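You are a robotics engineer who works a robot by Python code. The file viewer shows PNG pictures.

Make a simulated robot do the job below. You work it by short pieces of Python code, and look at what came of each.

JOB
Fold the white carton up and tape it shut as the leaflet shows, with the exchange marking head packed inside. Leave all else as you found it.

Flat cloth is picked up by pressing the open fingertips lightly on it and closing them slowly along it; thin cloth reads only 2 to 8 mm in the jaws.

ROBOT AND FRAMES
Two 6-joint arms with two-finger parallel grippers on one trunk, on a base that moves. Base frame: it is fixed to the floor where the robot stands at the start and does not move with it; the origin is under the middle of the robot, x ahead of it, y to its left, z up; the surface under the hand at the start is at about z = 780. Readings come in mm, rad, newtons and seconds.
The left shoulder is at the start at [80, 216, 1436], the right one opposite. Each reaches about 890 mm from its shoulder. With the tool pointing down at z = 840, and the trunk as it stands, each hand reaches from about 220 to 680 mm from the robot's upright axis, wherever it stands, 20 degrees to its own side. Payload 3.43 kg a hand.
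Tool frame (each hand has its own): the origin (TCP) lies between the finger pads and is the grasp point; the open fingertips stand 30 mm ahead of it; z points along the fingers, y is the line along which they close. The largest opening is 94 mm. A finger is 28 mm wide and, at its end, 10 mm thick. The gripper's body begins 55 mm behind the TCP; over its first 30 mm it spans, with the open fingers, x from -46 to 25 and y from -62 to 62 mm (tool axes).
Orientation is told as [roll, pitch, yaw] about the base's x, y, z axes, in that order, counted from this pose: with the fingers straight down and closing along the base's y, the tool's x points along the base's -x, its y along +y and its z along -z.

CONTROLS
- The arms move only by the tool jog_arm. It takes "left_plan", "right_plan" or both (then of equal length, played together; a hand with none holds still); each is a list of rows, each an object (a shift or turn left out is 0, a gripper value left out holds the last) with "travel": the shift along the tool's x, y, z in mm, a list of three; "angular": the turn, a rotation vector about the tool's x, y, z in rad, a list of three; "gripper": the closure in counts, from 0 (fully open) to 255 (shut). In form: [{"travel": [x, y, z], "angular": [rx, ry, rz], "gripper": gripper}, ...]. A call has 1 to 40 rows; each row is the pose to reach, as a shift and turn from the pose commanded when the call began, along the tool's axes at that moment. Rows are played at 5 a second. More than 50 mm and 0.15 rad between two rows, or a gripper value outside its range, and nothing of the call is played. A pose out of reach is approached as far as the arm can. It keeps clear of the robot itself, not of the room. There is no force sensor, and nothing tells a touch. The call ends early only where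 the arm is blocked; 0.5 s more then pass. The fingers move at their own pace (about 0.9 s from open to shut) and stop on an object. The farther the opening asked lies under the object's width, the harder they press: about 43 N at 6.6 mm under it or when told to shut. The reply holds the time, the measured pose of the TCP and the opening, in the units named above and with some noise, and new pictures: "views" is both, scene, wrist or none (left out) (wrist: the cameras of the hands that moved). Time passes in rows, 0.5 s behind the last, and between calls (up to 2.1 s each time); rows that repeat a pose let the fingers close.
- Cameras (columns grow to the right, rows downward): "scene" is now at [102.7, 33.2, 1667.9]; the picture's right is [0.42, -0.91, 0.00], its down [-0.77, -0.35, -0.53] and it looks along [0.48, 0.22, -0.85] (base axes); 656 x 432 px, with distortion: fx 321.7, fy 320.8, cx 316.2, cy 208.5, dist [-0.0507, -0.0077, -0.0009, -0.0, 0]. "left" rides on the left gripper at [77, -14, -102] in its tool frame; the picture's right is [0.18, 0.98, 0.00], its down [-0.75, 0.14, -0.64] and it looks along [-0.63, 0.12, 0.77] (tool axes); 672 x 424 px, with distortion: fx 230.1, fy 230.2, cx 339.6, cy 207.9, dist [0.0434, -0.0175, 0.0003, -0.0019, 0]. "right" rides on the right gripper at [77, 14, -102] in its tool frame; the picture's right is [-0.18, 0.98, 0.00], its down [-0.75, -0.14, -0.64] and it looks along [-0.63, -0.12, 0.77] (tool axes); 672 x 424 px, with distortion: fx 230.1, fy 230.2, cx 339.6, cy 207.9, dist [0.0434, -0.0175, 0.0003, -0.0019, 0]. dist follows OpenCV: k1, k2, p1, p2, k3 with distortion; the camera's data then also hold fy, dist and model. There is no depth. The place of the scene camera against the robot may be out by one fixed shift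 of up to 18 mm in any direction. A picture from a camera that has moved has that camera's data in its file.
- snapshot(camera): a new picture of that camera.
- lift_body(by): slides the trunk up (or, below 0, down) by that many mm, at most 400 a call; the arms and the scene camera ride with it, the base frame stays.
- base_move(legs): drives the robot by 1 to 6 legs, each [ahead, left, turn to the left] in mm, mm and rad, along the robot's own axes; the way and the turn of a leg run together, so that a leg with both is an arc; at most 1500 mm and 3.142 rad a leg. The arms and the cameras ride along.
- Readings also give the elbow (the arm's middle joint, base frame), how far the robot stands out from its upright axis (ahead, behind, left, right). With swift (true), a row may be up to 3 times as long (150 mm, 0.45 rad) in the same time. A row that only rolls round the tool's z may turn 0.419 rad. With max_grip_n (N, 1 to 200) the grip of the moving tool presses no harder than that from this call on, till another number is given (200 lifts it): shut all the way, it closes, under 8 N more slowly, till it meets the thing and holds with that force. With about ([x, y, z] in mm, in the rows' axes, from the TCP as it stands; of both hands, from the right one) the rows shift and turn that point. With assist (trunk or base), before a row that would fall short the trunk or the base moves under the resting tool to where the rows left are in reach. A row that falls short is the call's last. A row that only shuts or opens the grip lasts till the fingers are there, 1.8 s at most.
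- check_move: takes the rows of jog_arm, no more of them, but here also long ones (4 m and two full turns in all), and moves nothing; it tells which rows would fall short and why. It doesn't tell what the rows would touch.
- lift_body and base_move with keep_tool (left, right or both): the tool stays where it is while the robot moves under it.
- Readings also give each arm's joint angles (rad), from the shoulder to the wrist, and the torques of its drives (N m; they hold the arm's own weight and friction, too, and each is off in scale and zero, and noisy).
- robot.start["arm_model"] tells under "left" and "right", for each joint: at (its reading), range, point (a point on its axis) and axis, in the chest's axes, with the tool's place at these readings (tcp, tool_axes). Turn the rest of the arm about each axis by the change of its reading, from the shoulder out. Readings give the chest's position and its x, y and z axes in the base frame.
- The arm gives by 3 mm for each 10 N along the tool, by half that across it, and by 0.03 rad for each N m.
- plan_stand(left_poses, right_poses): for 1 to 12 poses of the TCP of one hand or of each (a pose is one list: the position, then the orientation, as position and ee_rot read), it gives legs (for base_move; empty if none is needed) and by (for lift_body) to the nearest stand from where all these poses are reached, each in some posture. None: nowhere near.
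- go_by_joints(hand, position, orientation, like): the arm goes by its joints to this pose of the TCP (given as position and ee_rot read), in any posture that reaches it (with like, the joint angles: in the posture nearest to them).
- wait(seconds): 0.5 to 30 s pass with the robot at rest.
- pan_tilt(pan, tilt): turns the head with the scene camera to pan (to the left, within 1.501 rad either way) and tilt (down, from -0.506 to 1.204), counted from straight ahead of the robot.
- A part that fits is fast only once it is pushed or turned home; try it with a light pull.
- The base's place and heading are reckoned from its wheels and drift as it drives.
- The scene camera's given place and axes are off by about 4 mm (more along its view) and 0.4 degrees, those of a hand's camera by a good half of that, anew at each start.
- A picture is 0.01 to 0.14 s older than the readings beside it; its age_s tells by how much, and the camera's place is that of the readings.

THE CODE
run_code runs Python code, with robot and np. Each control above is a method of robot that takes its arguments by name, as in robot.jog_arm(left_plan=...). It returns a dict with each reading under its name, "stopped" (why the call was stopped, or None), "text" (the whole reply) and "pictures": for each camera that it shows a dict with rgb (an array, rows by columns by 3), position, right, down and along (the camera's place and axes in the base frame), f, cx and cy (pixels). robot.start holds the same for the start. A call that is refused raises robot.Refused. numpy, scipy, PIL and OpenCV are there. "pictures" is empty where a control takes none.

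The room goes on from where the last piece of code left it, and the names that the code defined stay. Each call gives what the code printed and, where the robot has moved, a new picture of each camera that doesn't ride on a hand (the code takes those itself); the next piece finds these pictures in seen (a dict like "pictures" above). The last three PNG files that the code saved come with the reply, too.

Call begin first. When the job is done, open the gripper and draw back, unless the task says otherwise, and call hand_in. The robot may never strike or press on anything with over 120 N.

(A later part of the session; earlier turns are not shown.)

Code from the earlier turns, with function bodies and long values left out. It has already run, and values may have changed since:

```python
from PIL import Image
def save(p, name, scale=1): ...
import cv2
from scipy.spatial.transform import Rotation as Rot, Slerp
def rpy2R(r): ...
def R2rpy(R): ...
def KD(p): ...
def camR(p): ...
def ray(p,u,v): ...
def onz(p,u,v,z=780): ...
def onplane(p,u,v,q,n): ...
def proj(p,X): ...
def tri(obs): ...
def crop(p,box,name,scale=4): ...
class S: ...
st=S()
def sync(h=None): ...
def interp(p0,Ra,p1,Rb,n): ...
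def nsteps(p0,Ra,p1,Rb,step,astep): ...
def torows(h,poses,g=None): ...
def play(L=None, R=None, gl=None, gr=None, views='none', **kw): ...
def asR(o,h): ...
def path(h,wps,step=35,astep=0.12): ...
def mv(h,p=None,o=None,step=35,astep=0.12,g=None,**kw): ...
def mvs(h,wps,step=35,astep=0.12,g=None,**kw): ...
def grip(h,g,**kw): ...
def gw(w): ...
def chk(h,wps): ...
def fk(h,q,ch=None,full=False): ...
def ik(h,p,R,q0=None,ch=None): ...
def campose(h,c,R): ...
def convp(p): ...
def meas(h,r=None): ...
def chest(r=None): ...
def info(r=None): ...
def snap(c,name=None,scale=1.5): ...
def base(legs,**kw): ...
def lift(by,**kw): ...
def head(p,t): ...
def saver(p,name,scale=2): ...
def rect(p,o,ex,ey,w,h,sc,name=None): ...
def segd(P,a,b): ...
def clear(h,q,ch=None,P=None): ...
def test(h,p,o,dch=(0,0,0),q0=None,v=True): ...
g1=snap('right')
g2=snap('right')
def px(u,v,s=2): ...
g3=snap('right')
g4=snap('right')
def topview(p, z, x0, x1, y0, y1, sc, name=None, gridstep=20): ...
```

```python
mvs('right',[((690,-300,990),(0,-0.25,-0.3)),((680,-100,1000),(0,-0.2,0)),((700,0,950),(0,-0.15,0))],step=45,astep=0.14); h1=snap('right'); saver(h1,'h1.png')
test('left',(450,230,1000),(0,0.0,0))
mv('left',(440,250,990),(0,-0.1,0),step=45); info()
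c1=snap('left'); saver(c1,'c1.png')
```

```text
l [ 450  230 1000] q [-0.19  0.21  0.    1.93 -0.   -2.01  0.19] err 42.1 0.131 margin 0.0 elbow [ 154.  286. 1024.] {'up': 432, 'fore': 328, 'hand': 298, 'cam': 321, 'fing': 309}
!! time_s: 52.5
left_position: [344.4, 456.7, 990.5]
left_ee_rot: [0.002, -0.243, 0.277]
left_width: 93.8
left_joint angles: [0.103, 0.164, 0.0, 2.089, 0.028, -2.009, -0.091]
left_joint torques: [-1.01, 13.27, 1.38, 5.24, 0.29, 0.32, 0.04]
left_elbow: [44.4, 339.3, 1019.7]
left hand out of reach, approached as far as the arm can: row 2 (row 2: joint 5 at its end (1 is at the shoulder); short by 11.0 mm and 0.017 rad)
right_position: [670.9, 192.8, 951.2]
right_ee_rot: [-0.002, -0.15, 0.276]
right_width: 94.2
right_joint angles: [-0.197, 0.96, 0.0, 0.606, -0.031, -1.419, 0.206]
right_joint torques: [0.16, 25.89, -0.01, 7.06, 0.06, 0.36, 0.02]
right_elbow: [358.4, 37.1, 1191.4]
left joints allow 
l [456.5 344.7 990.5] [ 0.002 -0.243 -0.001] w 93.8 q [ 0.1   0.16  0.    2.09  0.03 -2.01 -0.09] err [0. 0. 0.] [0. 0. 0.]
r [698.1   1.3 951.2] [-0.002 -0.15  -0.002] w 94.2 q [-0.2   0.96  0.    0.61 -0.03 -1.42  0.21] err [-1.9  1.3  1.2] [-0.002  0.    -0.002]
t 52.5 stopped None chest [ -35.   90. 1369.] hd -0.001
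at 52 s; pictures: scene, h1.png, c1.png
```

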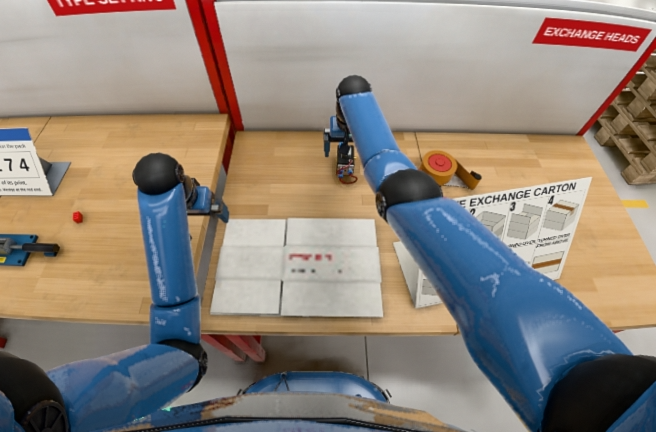

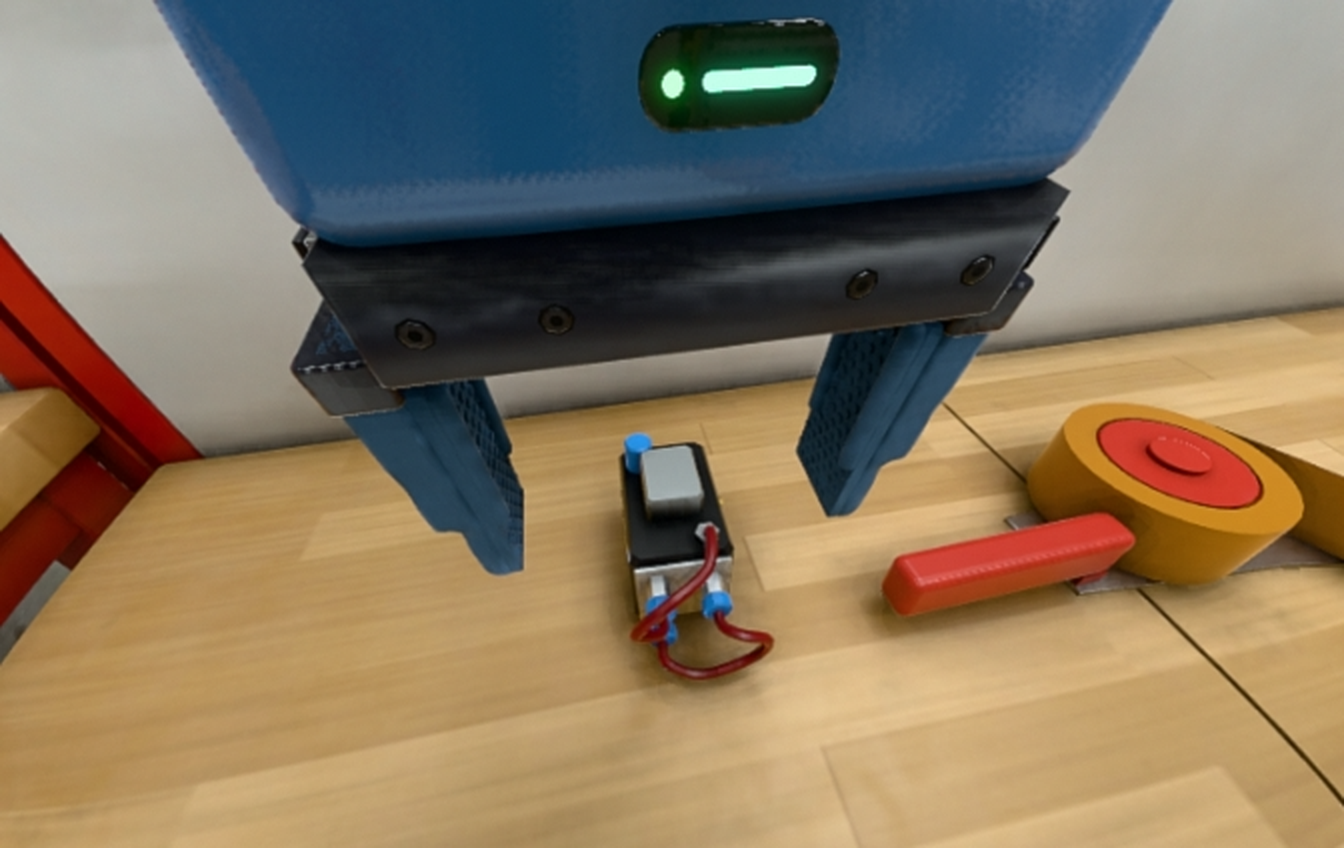

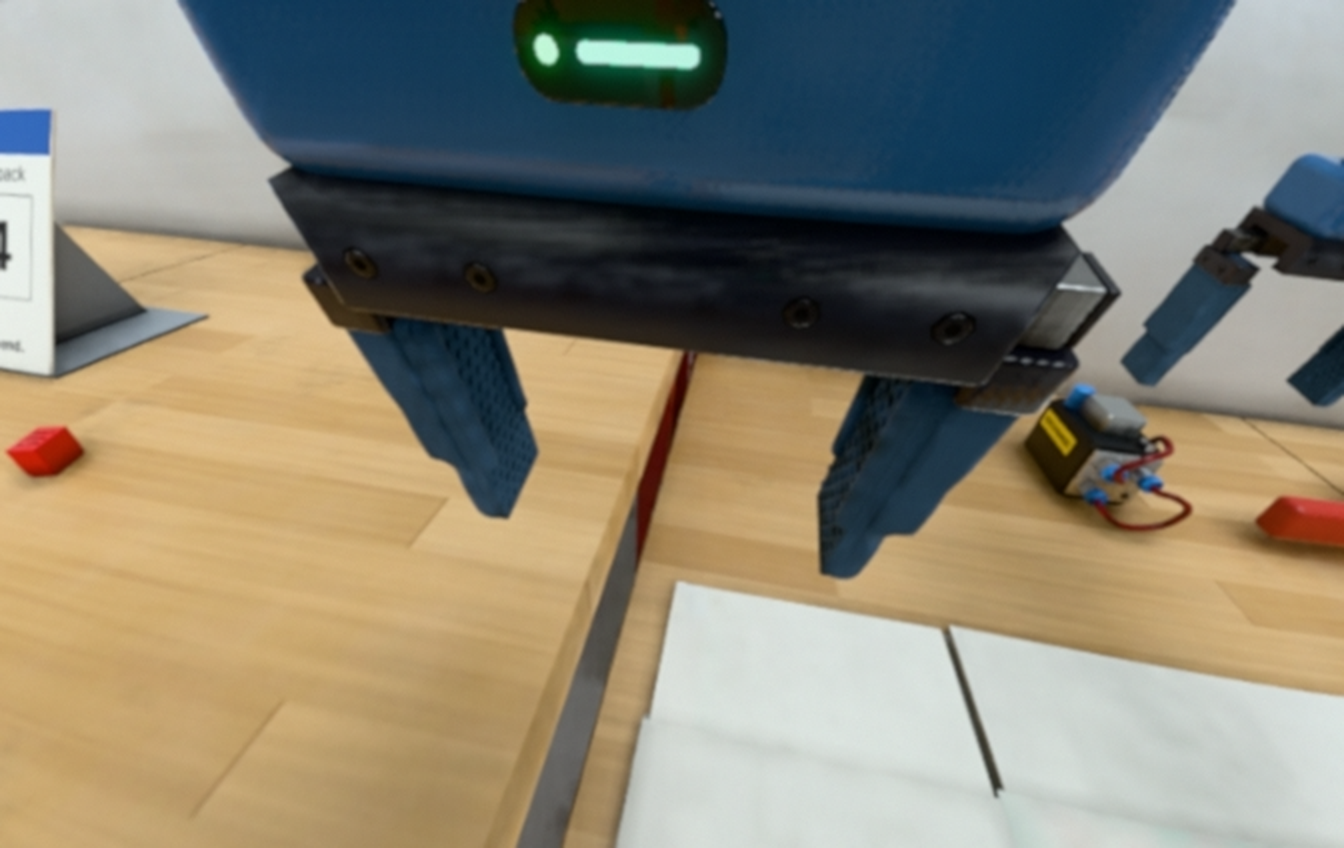

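```python
def precheck(h,P,dch=(0,0,0),minclear=10,v=False,q0=None):
    q=np.array(st.last[h+'_joint angles'] if q0 is None else q0); c,C=chest(); ch=(c+np.array(dch),C); ok=True; mm=9; mc=999; mj=0
    for i,(p,R) in enumerate(P):
        qn,ep,er,m=ik(h,p,R,q,ch); mj=max(mj,np.abs(qn-q).max() if (i or q0 is None) else 0); q=qn; mm=min(mm,m)
        cl=clear(h,q,ch); mc=min(mc,min(cl.values()))
        if ep>1.5 or er>0.01 or q[3]<0.26:
            print('PRE: unreachable',h,i,np.round(p),np.round(R2rpy(R),2),np.round(q,2),round(ep,1),round(er,3)); ok=False;break
        if min(cl.values())<minclear:
            print('PRE: leaflet',h,i,np.round(p),cl); ok=False;break
    if v: print(h,'ok',ok,'margin',round(mm,2),'leaflet',mc,'max joint step',round(mj,2),'qend',np.round(q,2))
    return ok
_play=play
class Stop(Exception): pass
def play(L=None,R=None,force=False,minclear=10,**kw):
    if not force:
        if L and not precheck('left',L,minclear=minclear): raise Stop('left pre')
        if R and not precheck('right',R,minclear=minclear): raise Stop('right pre')
    if not _play(L=L,R=R,**kw): raise Stop('move ended early')
    return True
mv('right',(560,20,1000),(0,-0.3,0),step=45)
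lift(110)
for p,o in (((250,185,850),(0,-0.5,0)),((230,185,840),(0,-0.7,0)),((330,140,900),(0,0,0))):
    test('left',p,o); chk('left',[((400,300,950),(0,-0.2,0)),(p,o)])
```

```text
l [ 455.8  344.7 1101. ] [-0.    -0.243 -0.003] w 93.8 q [ 0.1   0.17  0.    2.09  0.03 -2.01 -0.09] err [0. 0. 0.] [0. 0. 0.]
r [ 560.2   20.4 1109.3] [-0.004 -0.298 -0.004] w 94.2 q [-0.31  0.44  0.    1.69 -0.1  -1.85  0.28] err [0. 0. 0.] [0. 0. 0.]
t 55.8 stopped None chest [ -35.   91. 1478.] hd -0.001
l [250 185 850] q [-0.85 -0.49  0.    1.82 -0.43 -1.03  1.01] err 0.0 0.0 margin 0.66 elbow [ -47.  409. 1141.] {'up': 648, 'fore': 360, 'hand': 297, 'cam': 353, 'fing': 294}
every row is in reach
l [230 185 840] q [-1.15 -0.52  0.    1.73 -0.76 -1.02  1.5 ] err 0.0 0.0 margin 0.63 elbow [ -17.  443. 1146.] {'up': 651, 'fore': 384, 'hand': 306, 'cam': 361, 'fing': 296}
left hand would fall short: row 2 (row 2: the arm would meet the robot's body; short by 7.0 mm and 0.017 rad; no clear posture reaches the last pose from here; it does with the base -71.0 mm ahead and 71.0 to the left; it does with the tool turned by [-0.192, -0.052, -0.175] rad about the base axes; with assist the robot looks for a place from which the rows are in reach)
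l [330 140 900] q [-0.53 -0.07  0.    1.73  0.   -1.66  0.53] err 0.0 0.0 margin 0.35 elbow [  54.  301. 1114.] {'up': 516, 'fore': 246, 'hand': 226, 'cam': 273, 'fing': 236}
every row is in reach
at 56 s; pictures: scene
```

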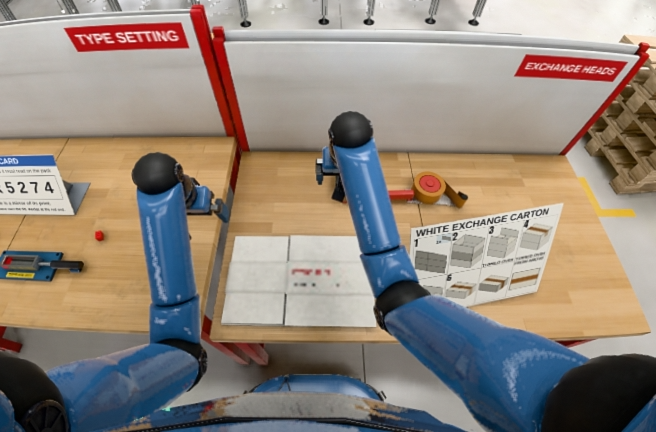

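```python
base([[-130,40,0]])
mvs('right',[((400,60,1000),(0,-0.2,0)),((370,110,960),(0,0.0,0))],step=45); c2=snap('right'); saver(c2,'c2.png')
P=[((270,130,900),(0,-0.7,0.2)),((235,150,850),(0,-1.1,0.3))]
for p,o in P: test('right',p,o)
chk('right',P)
```

```text
l [ 324.4  384.7 1100. ] [-0.003 -0.246 -0.001] w 93.8 q [ 0.1   0.17  0.    2.09  0.03 -2.01 -0.09] err [0. 0. 0.] [0. 0. 0.]
r [ 425.7   60.8 1110.5] [-0.004 -0.3   -0.002] w 94.2 q [-0.31  0.44  0.    1.69 -0.1  -1.85  0.27] err [0. 0. 0.] [0. 0. 0.]
t 57.7 stopped None chest [-170.  129. 1478.] hd 0.004
r [270 130 900] q [-0.69 -0.15  0.    1.66 -0.4  -0.91  0.64] err 0.0 0.0 margin 0.91 elbow [-102.  -96. 1115.] {'up': 450, 'fore': 314, 'hand': 240, 'cam': 309, 'fing': 238}
r [235 150 850] q [-0.88 -0.2   0.    1.31 -1.41 -0.52  1.68] err 0.0 0.0 margin 0.95 elbow [-110. -112. 1116.] {'up': 457, 'fore': 330, 'hand': 262, 'cam': 314, 'fing': 267}
every row is in reach
at 60 s; pictures: scene, c2.png
```

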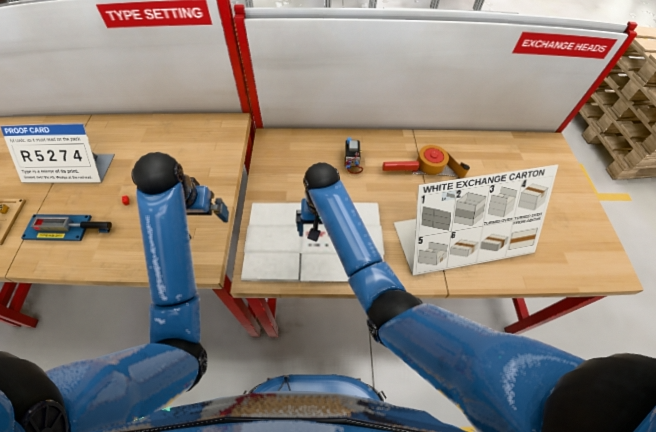

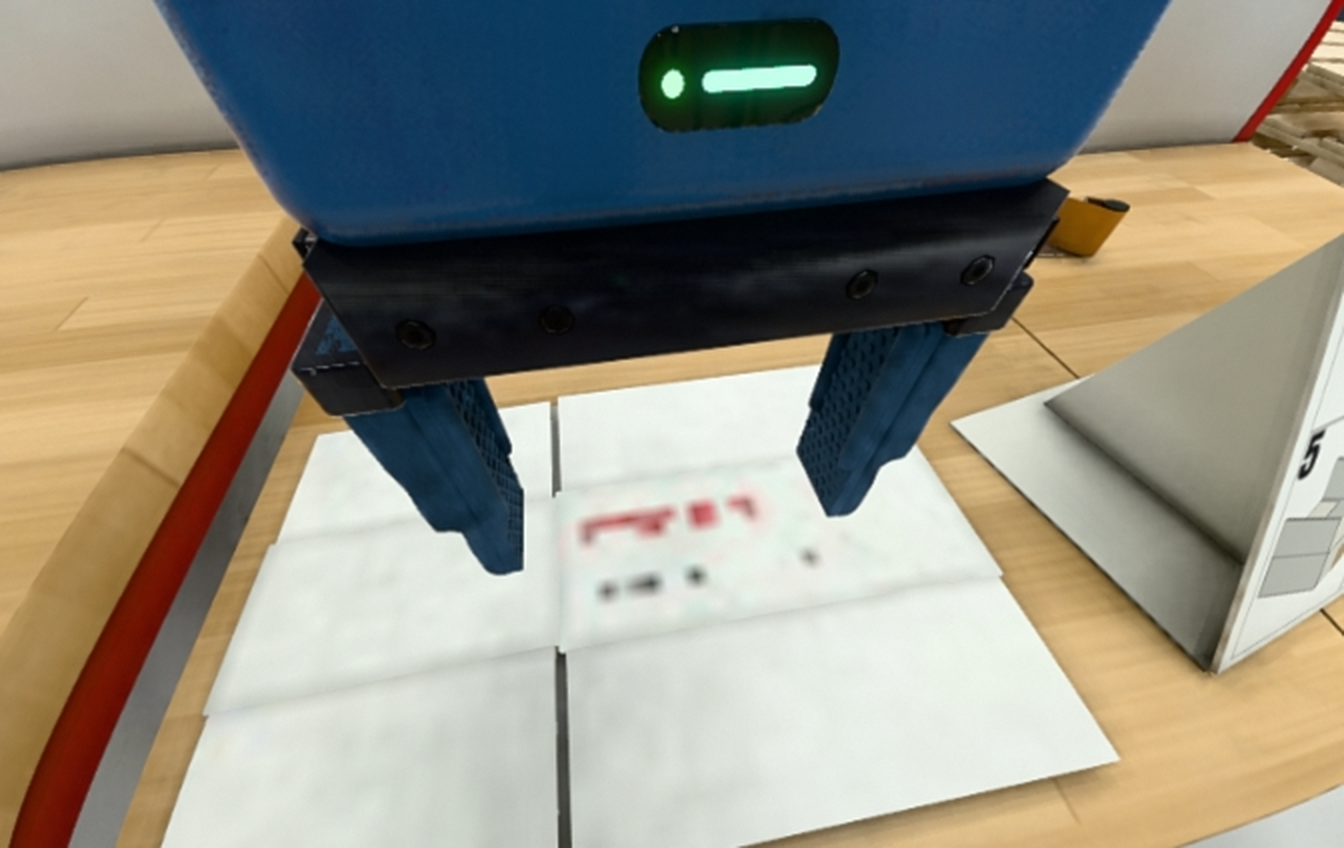

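```python
mvs('right',P,step=40); c3=snap('right'); saver(c3,'c3.png'); info()
topview(c2,788,250,600,-110,390,2.4,'t1.png');
```

```text
l [ 325.3  383.5 1100.8] [-0.001 -0.244 -0.001] w 93.8 q [ 0.1   0.17  0.    2.09  0.03 -2.01 -0.09] err [ 0.9 -1.2  0.8] [0.002 0.002 0.   ]
r [235.  150.5 849.9] [-0.002 -1.098  0.306] w 94.2 q [-0.88 -0.2   0.    1.31 -1.41 -0.52  1.67] err [ 0.   0.5 -0.1] [-0.001  0.002  0.004]
t 62.3 stopped None chest [-168.  130. 1478.] hd 0.005
at 62 s; pictures: scene, c3.png, t1.png
```

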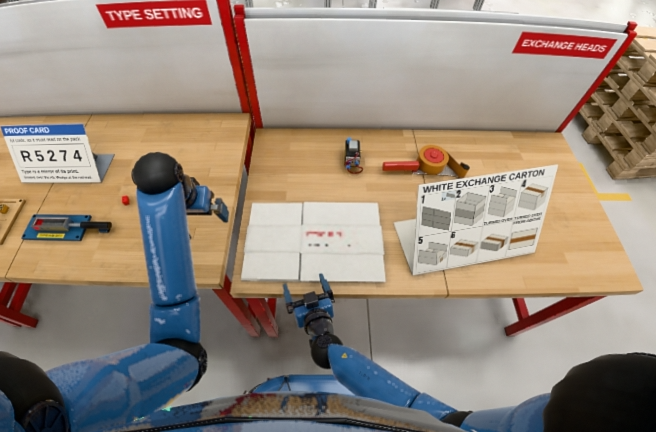

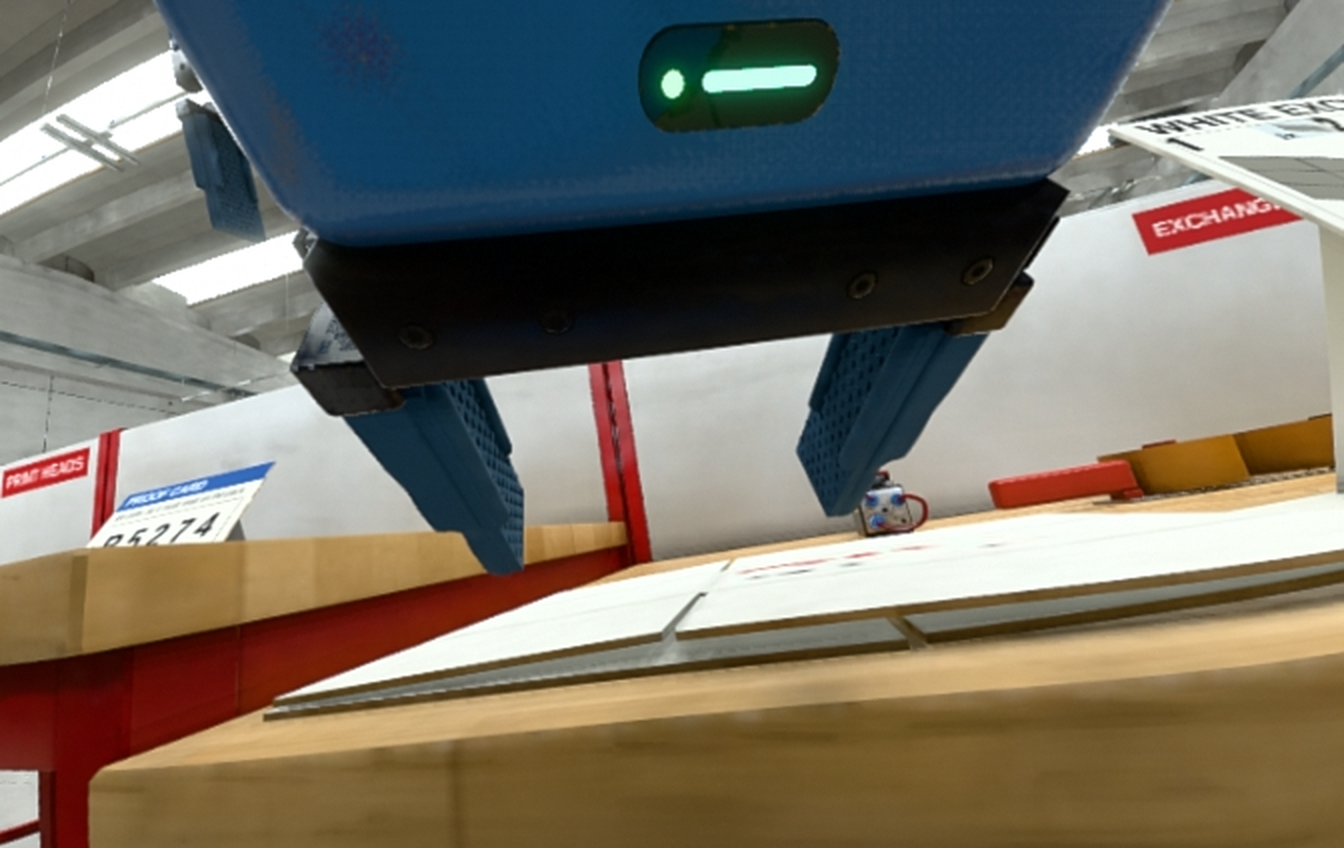

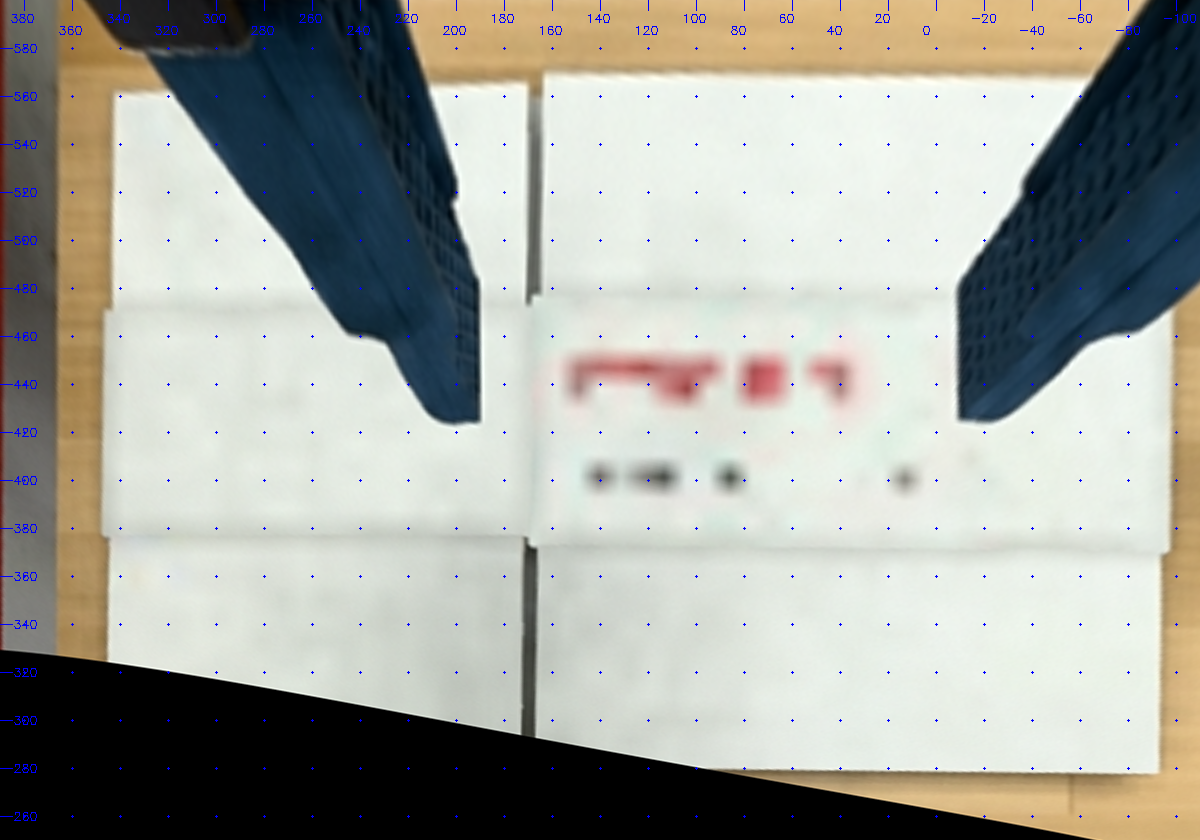

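```python
def frontview(p,x,y0,y1,z0,z1,sc,name=None,gs=20):
    im=rect(p,(x,y1,z1),(0,-1,0),(0,0,-1),y1-y0,z1-z0,sc).copy()
    for z in range(int(np.ceil(z0/gs))*gs,int(z1),gs):
        v=int((z1-z)*sc); cv2.putText(im,str(z),(2,v+4),0,0.4,(0,0,255),1)
        for y in range(int(np.ceil(y0/gs))*gs,int(y1),gs): cv2.circle(im,(int((y1-y)*sc),v),1,(255,0,0),-1)
    for k,y in enumerate(range(int(np.ceil(y0/gs))*gs,int(y1),gs)):
        u=int((y1-y)*sc); cv2.putText(im,str(y),(u-14,12+12*(k%2)),0,0.4,(0,0,255),1)
    if name: Image.fromarray(im).save(name)
    return im
frontview(c3,281,20,360,750,830,4.2,'t1.png');
print(tri([(c2,*px(566,653)),(c3,*px(706,593))]))
print(tri([(c2,*px(557,399)),(c3,*px(735,560))]))
s5=snap('scene','s.png',2)
print('left bench corner',onplane(c3,*px(88,553),(240,0,0),(1,0,0)), 'our corner',onplane(c3,*px(95,772),(240,0,0),(1,0,0)))
```

```text
(array([370.05 , 165.633, 793.572]), [0.5, 0.5])
(array([561.583, 163.212, 793.212]), [0.2, 0.2])
left bench corner [240.    373.246 856.943] our corner [240.    362.863 782.38 ]
at 62 s; pictures: t1.png, s.png
```

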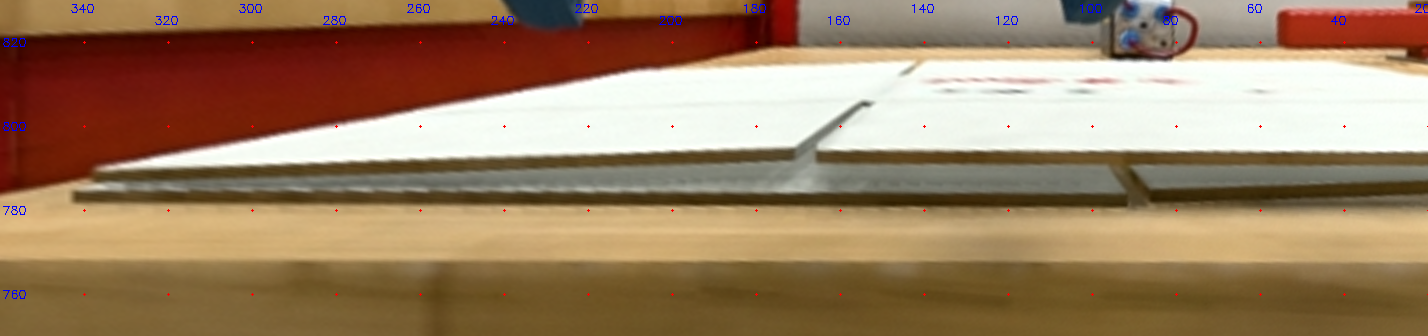

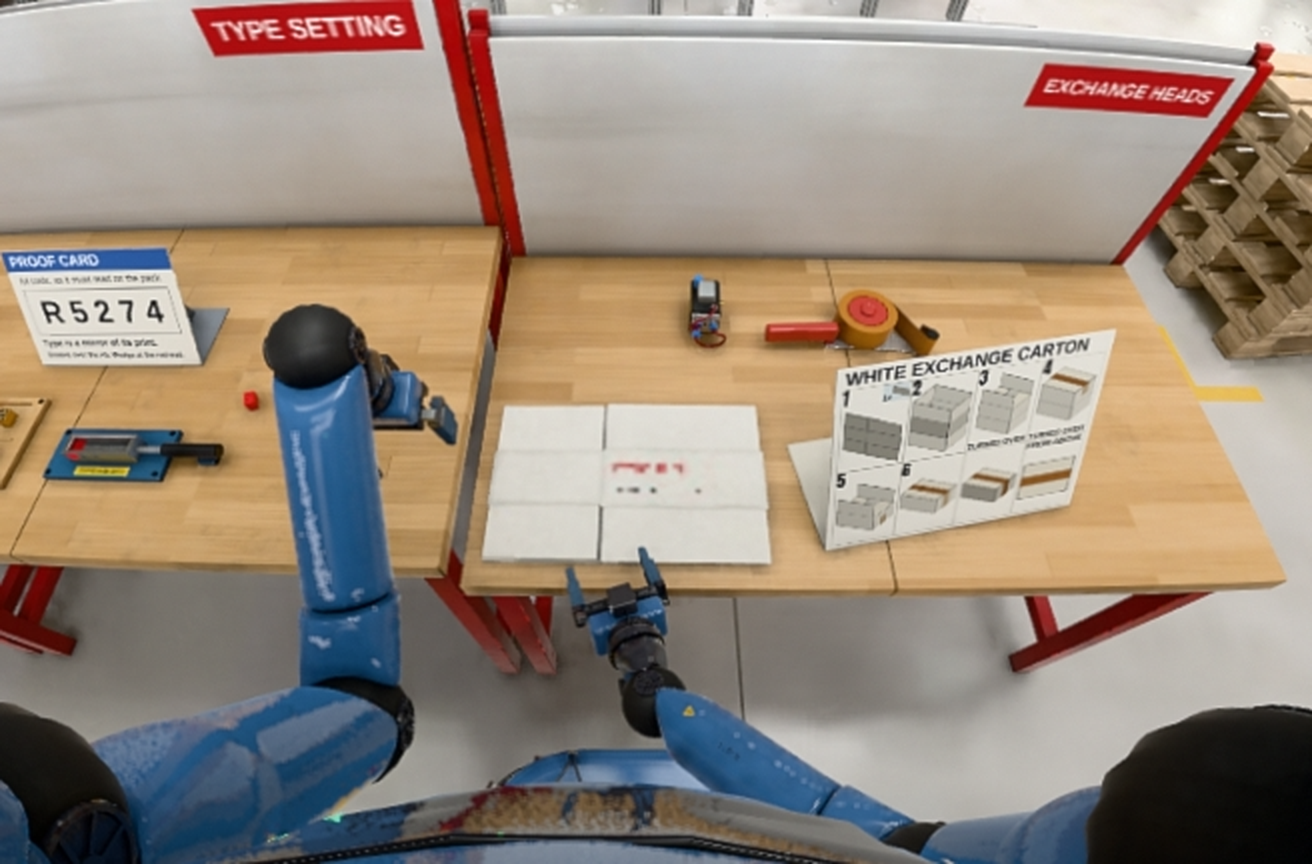

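```python
mvs('right',[((270,110,920),(0,-0.7,0.2)),((380,110,980),(0,-0.3,0))],step=45)
base([[110,0,0]])
lift(-130)
test('right',(600,125,815),(0,-0.1,0)); test('right',(460,125,815),(0,-0.1,0))
mv('right',(600,125,880),(0,-0.1,0)); p=snap('right'); saver(p,'c1.png')
topview(p,792,500,660,-100,360,2.8,'t1.png');
```

```text
l [ 433.8  384.7 1101.4] [-0.001 -0.246 -0.001] w 93.8 q [ 0.1   0.17  0.    2.09  0.03 -2.01 -0.09] err [0. 0. 0.] [0. 0. 0.]
r [487.1 110.4 979.8] [-0.    -0.301 -0.001] w 94.2 q [-0.44  0.27  0.    1.52 -0.13 -1.52  0.44] err [0. 0. 0.] [0. 0. 0.]
t 66.3 stopped None chest [ -60.  130. 1478.] hd 0.006
l [435.1 385.4 971.7] [-0.001 -0.244 -0.001] w 93.8 q [ 0.11  0.17  0.    2.09  0.03 -2.01 -0.09] err [0. 0. 0.] [0. 0. 0.]
r [491.8 111.1 849.7] [ 0.002 -0.301 -0.001] w 94.2 q [-0.44  0.27  0.    1.52 -0.13 -1.52  0.44] err [0. 0. 0.] [0. 0. 0.]
t 68.4 stopped None chest [ -58.  130. 1348.] hd 0.006
r [600 125 815] q [-0.36  0.87  0.    0.41 -0.04 -1.19  0.37] err 0.0 0.0 margin 0.37 elbow [ 305.   21. 1145.] {'up': 164, 'fore': 147, 'hand': 228, 'cam': 263, 'fing': 288}
r [460 125 815] q [-0.46  0.32  0.    1.38 -0.04 -1.61  0.46] err 0.0 0.0 margin 0.4 elbow [ 154.  -19. 1016.] {'up': 208, 'fore': 171, 'hand': 195, 'cam': 249, 'fing': 233}
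at 70 s; pictures: scene, c1.png, t1.png
```

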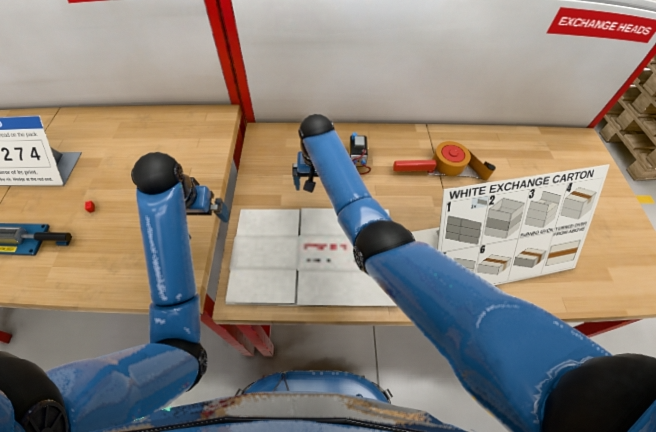

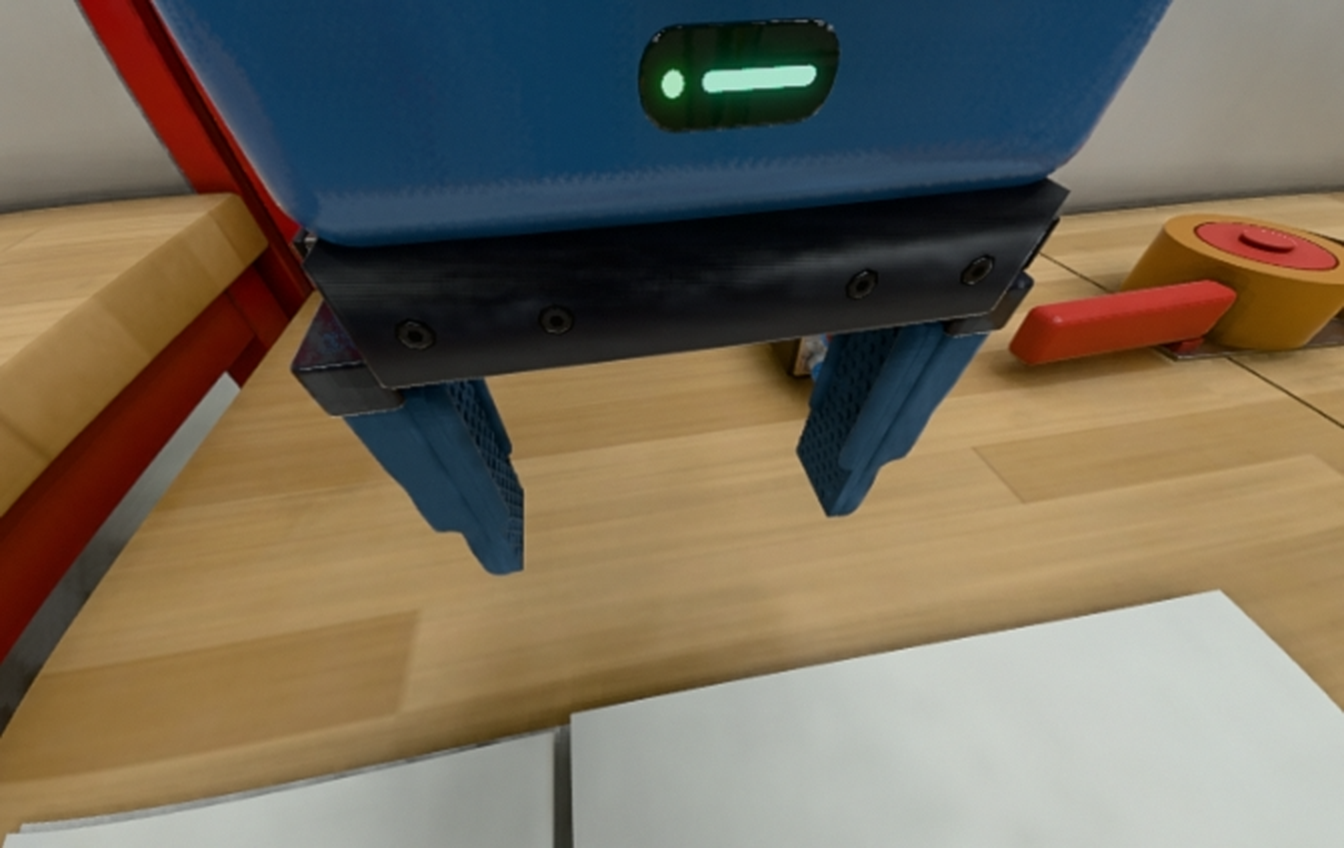

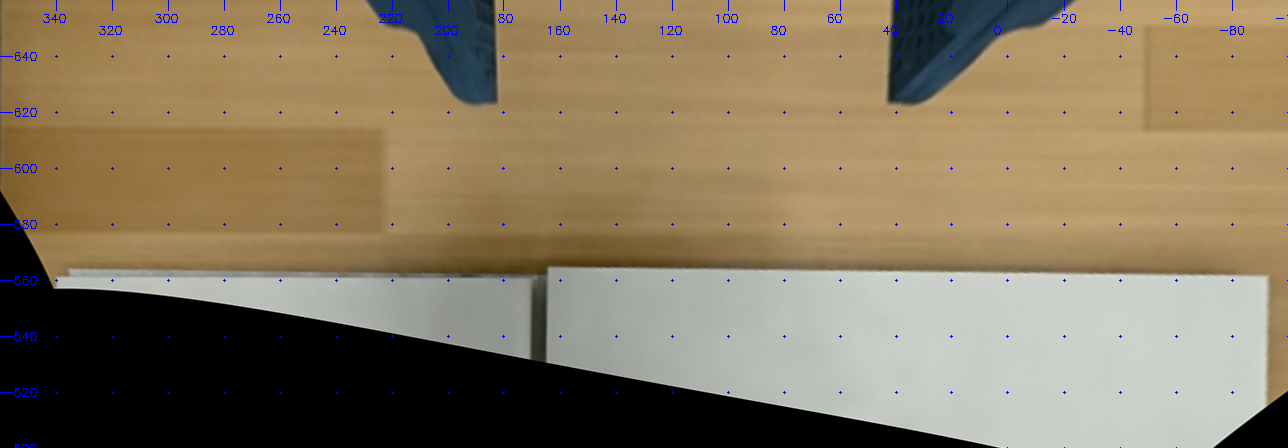

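```python
mv('right',(595,122,840),(0,-0.1,0),g=gw(60))
mv('right',(595,122,816),(0,-0.1,0),step=10)
mv('right',(461,122,816),(0,-0.1,0),step=8); info()
mvs('right',[((475,122,820),None),((475,122,920),None)],step=30)
p=snap('right'); saver(p,'c1.png')
```

```text
l [435.  386.  971.5] [-0.001 -0.244 -0.001] w 93.8 q [ 0.11  0.17  0.    2.09  0.03 -2.01 -0.09] err [-0.   0.6 -0.2] [0. 0. 0.]
r [459.3 119.1 814.3] [-0.002 -0.104 -0.001] w 60.0 q [-0.46  0.3   0.    1.4  -0.05 -1.61  0.46] err [-1.7 -2.9 -1.7] [-0.002 -0.004 -0.001]
t 76.2 stopped None chest [ -59.  130. 1348.] hd 0.006
at 78 s; pictures: scene, c1.png
```

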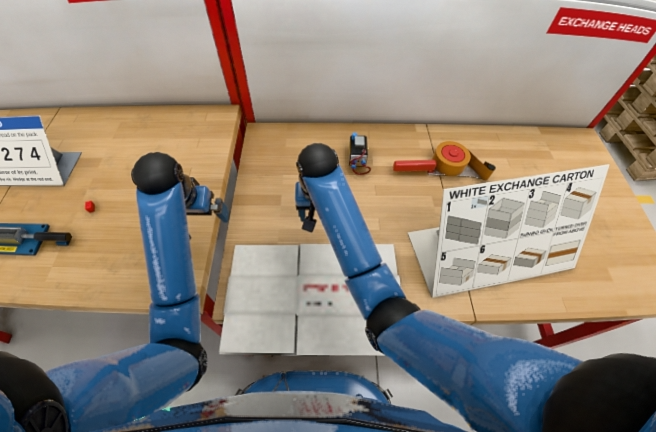

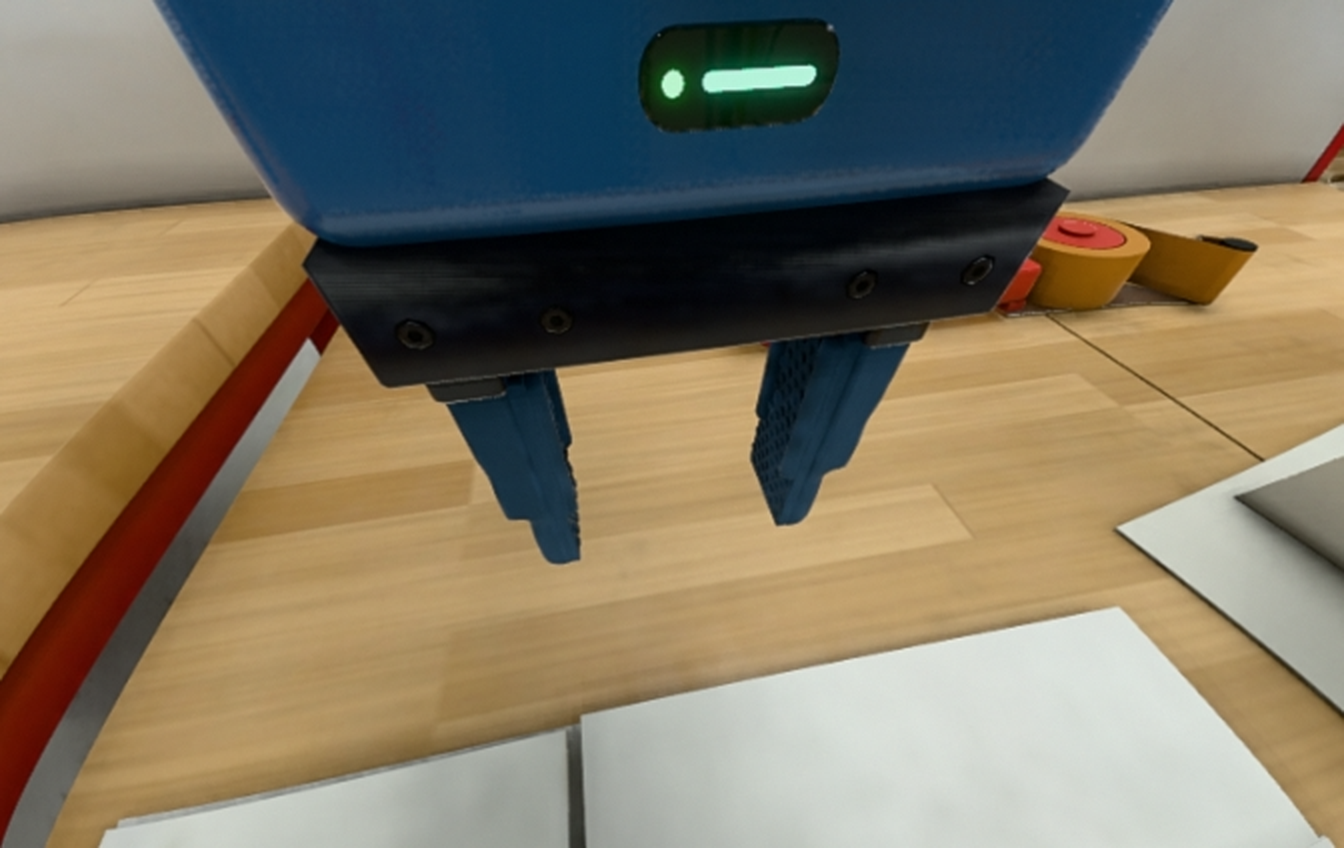

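```python
def Rt(z,y):
    z=np.array(z,float);z/=np.linalg.norm(z);y=np.array(y,float);y-=z*(y@z);y/=np.linalg.norm(y);return np.array([np.cross(y,z),y,z]).T
def Rx(a): return Rot.from_euler('x',a).as_matrix()
def Ry(a): return Rot.from_euler('y',a).as_matrix()
def Rz(a): return Rot.from_euler('z',a).as_matrix()
RH=Rt((1,0,0),(0,0,-1)); LH=Rt((1,0,0),(0,0,1))
def seq(h,P,chp,q0,v=True):
    ch=(np.array(chp,float),np.eye(3)); q=np.array(q0,float); out=[]
    for p,R in P:
        q,ep,er,m=ik(h,np.array(p,float),R,q,ch); out.append((q,ep,er,m))
        if v: pts=fk(h,q,ch,True)[2]; print(h[0],np.round(p),np.round(q,2),'e',round(ep,1),'m',round(m,2),'elb',np.round(pts[2]-ch[0]),'wr',np.round(pts[4]-ch[0]),'cl',min(clear(h,q,ch).values()))
    return out
for chp in ((-330,130,1250),(-330,130,1350)):
    print(chp)
    seq('right',[((250,0,950),Ry(0.8)@RH),((120,60,790),RH),((195,125,790),RH),((195,0,800),RH),((195,150,960),RH),((250,120,1050),Ry(0.8)@RH),((400,100,1060),Ry(1.57)@RH)],chp,[-0.3,0.2,0,1.5,0,-1.2,-1.3])
    seq('left',[((250,300,950),Ry(0.8)@LH),((120,260,790),LH),((195,260,790),LH),((200,220,950),Ry(0.8)@LH),((230,210,1060),Ry(1.57)@LH)],chp,[-0.1,0.2,0,1.5,0,-1.2,1.5])
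```

```text
(-330, 130, 1250)
r [250   0 950] [-0.24  0.21  0.    2.12 -0.16 -1.58 -1.4 ] e 0.0 m 0.43 elb [ 189. -189. -346.] wr [ 437. -130. -153.] cl 124
r [120  60 790] [-0.72 -0.33  0.    1.68 -1.81 -0.75  0.32] e 0.0 m 0.82 elb [  18. -270. -355.] wr [ 245.  -70. -460.] cl 214
r [195 125 790] [-0.72 -0.06  0.    1.44 -1.78 -0.74  0.28] e 0.0 m 1.08 elb [  91. -206. -364.] wr [ 320.   -5. -460.] cl 243
r [195   0 800] [-0.34 -0.24  0.    1.65 -2.01 -0.38  0.47] e 0.0 m 0.85 elb [  31. -233. -360.] wr [ 320. -130. -450.] cl 126
r [195 150 960] [-0.78 -0.03  0.    1.95 -1.24 -0.83 -0.48] e 0.0 m 0.62 elb [  98. -198. -363.] wr [ 320.   20. -290.] cl 281
r [ 250  120 1050] [-0.52  0.51  0.    2.06 -0.37 -1.85 -1.28] e 0.0 m 0.16 elb [ 260. -112. -299.] wr [437. -10. -53.] cl 243
r [ 400  100 1060] [-0.28  1.35  0.    0.52 -0.   -1.87 -1.29] e 0.0 m 0.14 elb [ 427. -116.  -43.] wr [730. -30.  15.] cl 166
l [250 300 950] [-0.13  0.2   0.    2.15 -0.09 -1.58 -1.48] e 0.0 m 0.42 elb [ 186.  202. -348.] wr [ 437.  170. -153.] cl 405
l [120 260 790] [-0.48 -0.42  0.    1.74 -2.01 -0.53  0.5 ] e 0.0 m 0.74 elb [ -20.  267. -346.] wr [ 245.  130. -460.] cl 394
l [195 260 790] [-0.34 -0.24  0.    1.61 -2.08 -0.39  0.54] e 0.0 m 0.78 elb [  34.  232. -361.] wr [ 320.  130. -460.] cl 375
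l [200 220 950] [-0.39  0.13  0.    2.24 -0.27 -1.63 -1.3 ] e 0.0 m 0.33 elb [ 157.  184. -354.] wr [ 387.   90. -153.] cl 343
l [ 230  210 1060] [-0.28  0.71  0.    1.57 -0.   -2.01 -1.3 ] e 117.1 m 0.0 elb [ 333.  144. -251.] wr [589.  72. -73.] cl 282
(-330, 130, 1350)
r [250   0 950] [-0.24  0.08  0.    1.94 -0.17 -1.27 -1.35] e 0.0 m 0.62 elb [ 143. -200. -358.] wr [ 437. -130. -253.] cl 124
r [120  60 790] [-0.72 -0.19  0.    1.21 -2.11 -0.88  0.75] e 0.0 m 0.76 elb [  56. -236. -363.] wr [ 245.  -70. -560.] cl 214
r [195 125 790] [-0.72  0.1   0.    0.9  -2.12 -0.89  0.77] e 0.0 m 0.74 elb [ 134. -168. -357.] wr [ 320.   -5. -560.] cl 243
r [195   0 800] [-0.34 -0.12  0.    1.18 -2.51 -0.6   1.02] e 0.0 m 0.36 elb [  75. -217. -364.] wr [ 320. -130. -550.] cl 126
r [195 150 960] [-0.78 -0.05  0.    1.66 -1.54 -0.78 -0.05] e 0.0 m 0.91 elb [  93. -203. -364.] wr [ 320.   20. -390.] cl 281
r [ 250  120 1050] [-0.52  0.32  0.    1.97 -0.35 -1.58 -1.18] e 0.0 m 0.42 elb [ 208. -142. -333.] wr [ 437.  -10. -153.] cl 243
r [ 400  100 1060] [-0.28  1.26  0.    0.39 -0.   -1.65 -1.29] e 0.0 m 0.35 elb [ 422. -118.  -74.] wr [730. -30. -85.] cl 166
l [250 300 950] [-0.13  0.06  0.    1.97 -0.09 -1.26 -1.45] e 0.0 m 0.6 elb [ 138.  208. -359.] wr [ 437.  170. -253.] cl 405
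l [120 260 790] [-0.48 -0.27  0.    1.28  0.77  0.72 -2.2 ] e 0.0 m 0.8 elb [  25.  244. -359.] wr [ 245.  130. -560.] cl 394
l [195 260 790] [-0.34 -0.09  0.    1.12  0.6   0.63 -2.08] e 0.0 m 0.92 elb [  82.  215. -364.] wr [ 320.  130. -560.] cl 375
l [200 220 950] [-0.39 -0.01  0.    2.05 -0.28 -1.31 -1.21] e 0.0 m 0.51 elb [ 109.  204. -363.] wr [ 387.   90. -253.] cl 343
l [ 230  210 1060] [-0.28  0.56  0.    1.61 -0.   -2.01 -1.3 ] e 66.1 m 0.0 elb [ 295.  155. -287.] wr [ 568.   78. -140.] cl 308
at 78 s; pictures: none, as the robot has not moved
```

```python
mv('right',(470,20,980),(0,-0.4,0),step=45)
base([[-270,0,0]])
lift(-50)
def both(Lw,Rw,step=35,astep=0.12,**kw):
    L=[];R=[];pl,Rl=st.cmd['left'];pr,Rr=st.cmd['right']
    for a,b in zip(Lw,Rw):
        p1,R1=(np.array(a[0],float) if a[0] is not None else pl),(Rl if a[1] is None else asR(a[1],'left'))
        p2,R2=(np.array(b[0],float) if b[0] is not None else pr),(Rr if b[1] is None else asR(b[1],'right'))
        n=max(nsteps(pl,Rl,p1,R1,step,astep),nsteps(pr,Rr,p2,R2,step,astep))
        L+=interp(pl,Rl,p1,R1,n);R+=interp(pr,Rr,p2,R2,n);pl,Rl,pr,Rr=p1,R1,p2,R2
    return play(L=L,R=R,**kw)
both([((170,300,920),Ry(0.8)@LH),((90,270,860),Ry(0.3)@LH),((80,260,790),LH)],[((170,20,920),Ry(0.8)@RH),((90,50,860),Ry(0.3)@RH),((80,70,790),RH)],gl=gw(60),gr=gw(60))
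info()
pl=snap('left');pr=snap('right')
def saveq(p,name,k,scale=1.6):
    im=Image.fromarray(np.ascontiguousarray(np.rot90(p['rgb'],k))); im.resize((int(im.width*scale),int(im.height*scale)),Image.LANCZOS).save(name)
def saveu(p,name,scale=1.6):
    up=np.array([0,0,1.]); 
    sc=[-p['down']@up,p['right']@up,p['down']@up,-p['right']@up]
    saveq(p,name,int(np.argmax(sc)),scale)
saveu(pl,'l.png');saveu(pr,'r.png')
```

```text
l [168.8 387.1 968.5] [-0.001 -0.245  0.001] w 93.8 q [ 0.11  0.17  0.    2.09  0.03 -2.01 -0.09] err [0. 0. 0.] [0. 0. 0.]
r [201.9  20.2 977. ] [-0.003 -0.396  0.005] w 60.0 q [-0.27  0.2   0.    2.04 -0.11 -1.85  0.22] err [0. 0. 0.] [0. 0. 0.]
t 80.7 stopped None chest [-323.  130. 1349.] hd 0.008
l [167.1 385.8 920.7] [-0.001 -0.246  0.001] w 93.8 q [ 0.11  0.17  0.    2.09  0.03 -2.01 -0.09] err [0. 0. 0.] [0. 0. 0.]
r [200.6  19.9 928.3] [-0.002 -0.396  0.006] w 60.0 q [-0.27  0.2   0.    2.04 -0.11 -1.85  0.22] err [0. 0. 0.] [0. 0. 0.]
t 81.9 stopped None chest [-325.  130. 1298.] hd 0.008
l [ 78.6 261.2 791.4] [ 1.57   0.001 -1.573] w 60.2 q [-0.61 -0.45  0.    1.59 -2.12 -0.72  0.68] err [-1.4  1.2  1.4] [ 0.001  0.001 -0.002]
r [ 80.9  69.4 792.6] [-1.568  0.002  1.567] w 60.0 q [-0.91 -0.34  0.    1.53 -1.84 -0.97  0.46] err [ 0.9 -0.6  2.6] [-0.002  0.003 -0.004]
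t 87.2 stopped None chest [-325.  130. 1298.] hd 0.008
at 87 s; pictures: scene, l.png, r.png
```

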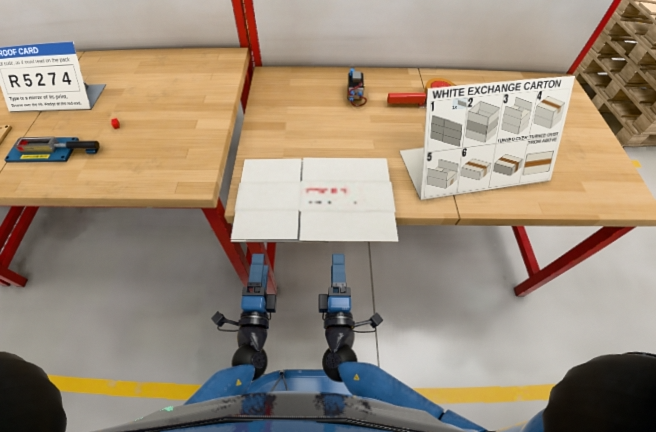

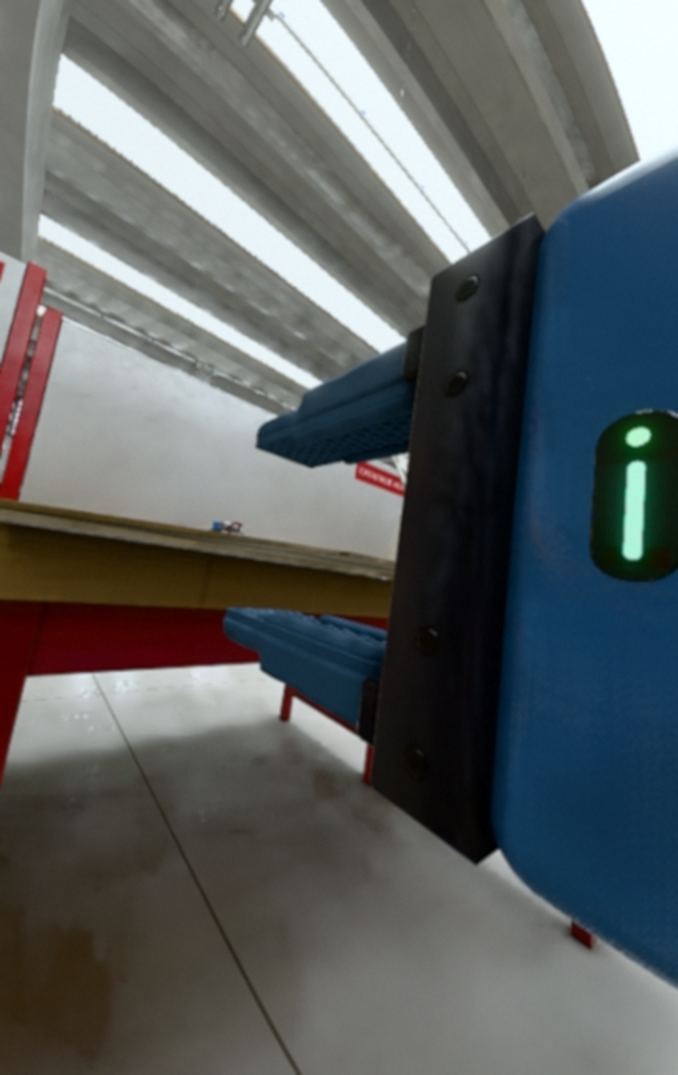

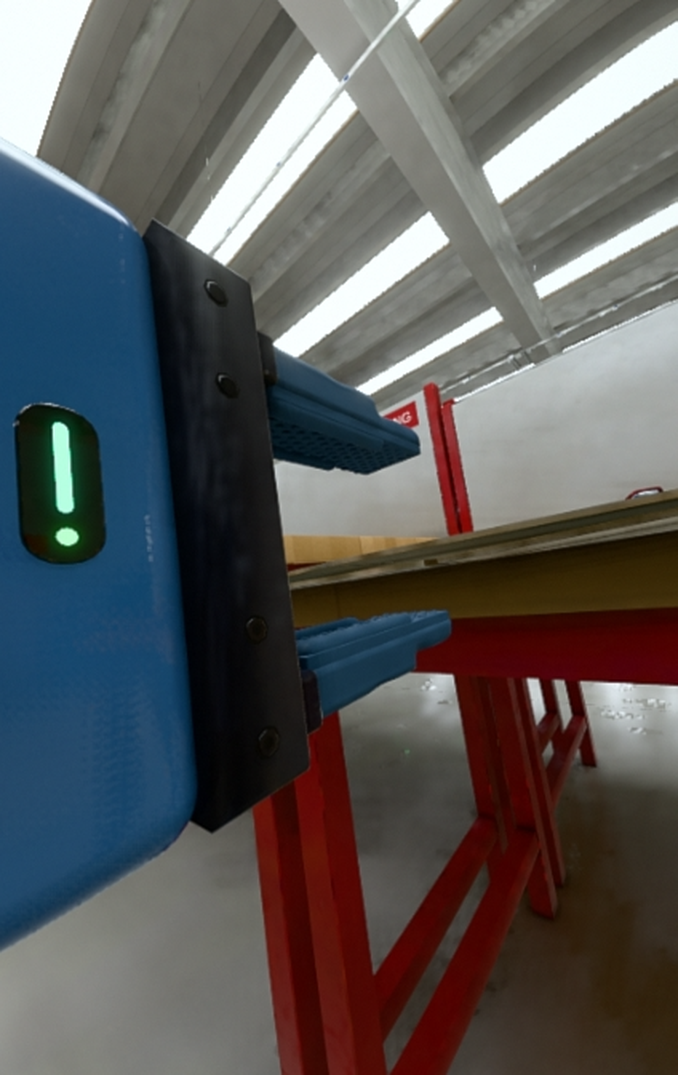

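```python
s=snap('scene')
def mark(p,pts,name,box=None,scale=4):
    im=Image.fromarray(p['rgb']); box=box or (0,0,im.width,im.height)
    im=im.crop(box); im=np.array(im.resize((int(im.width*scale),int(im.height*scale)),Image.BICUBIC))
    if len(pts):
      for u,v in proj(p,pts): cv2.circle(im,(int((u+.5-box[0])*scale),int((v+.5-box[1])*scale)),3,(255,0,255),-1)
    Image.fromarray(im).save(name)
def tips(h):
    p,R=meas(h); w=st.last[h+'_width']/2
    return [p+R@np.array([x,y,30]) for x in(-14,14) for y in (-w-10,w+10)]
mark(s,tips('left')+tips('right'),'s.png',(200,140,420,330),6)
frontview(pr,165,-20,260,740,840,5,'t1.png');
frontview(pl,165,80,360,740,840,5,'t2.png');
```

```text
at 87 s; pictures: s.png, t1.png, t2.png
```

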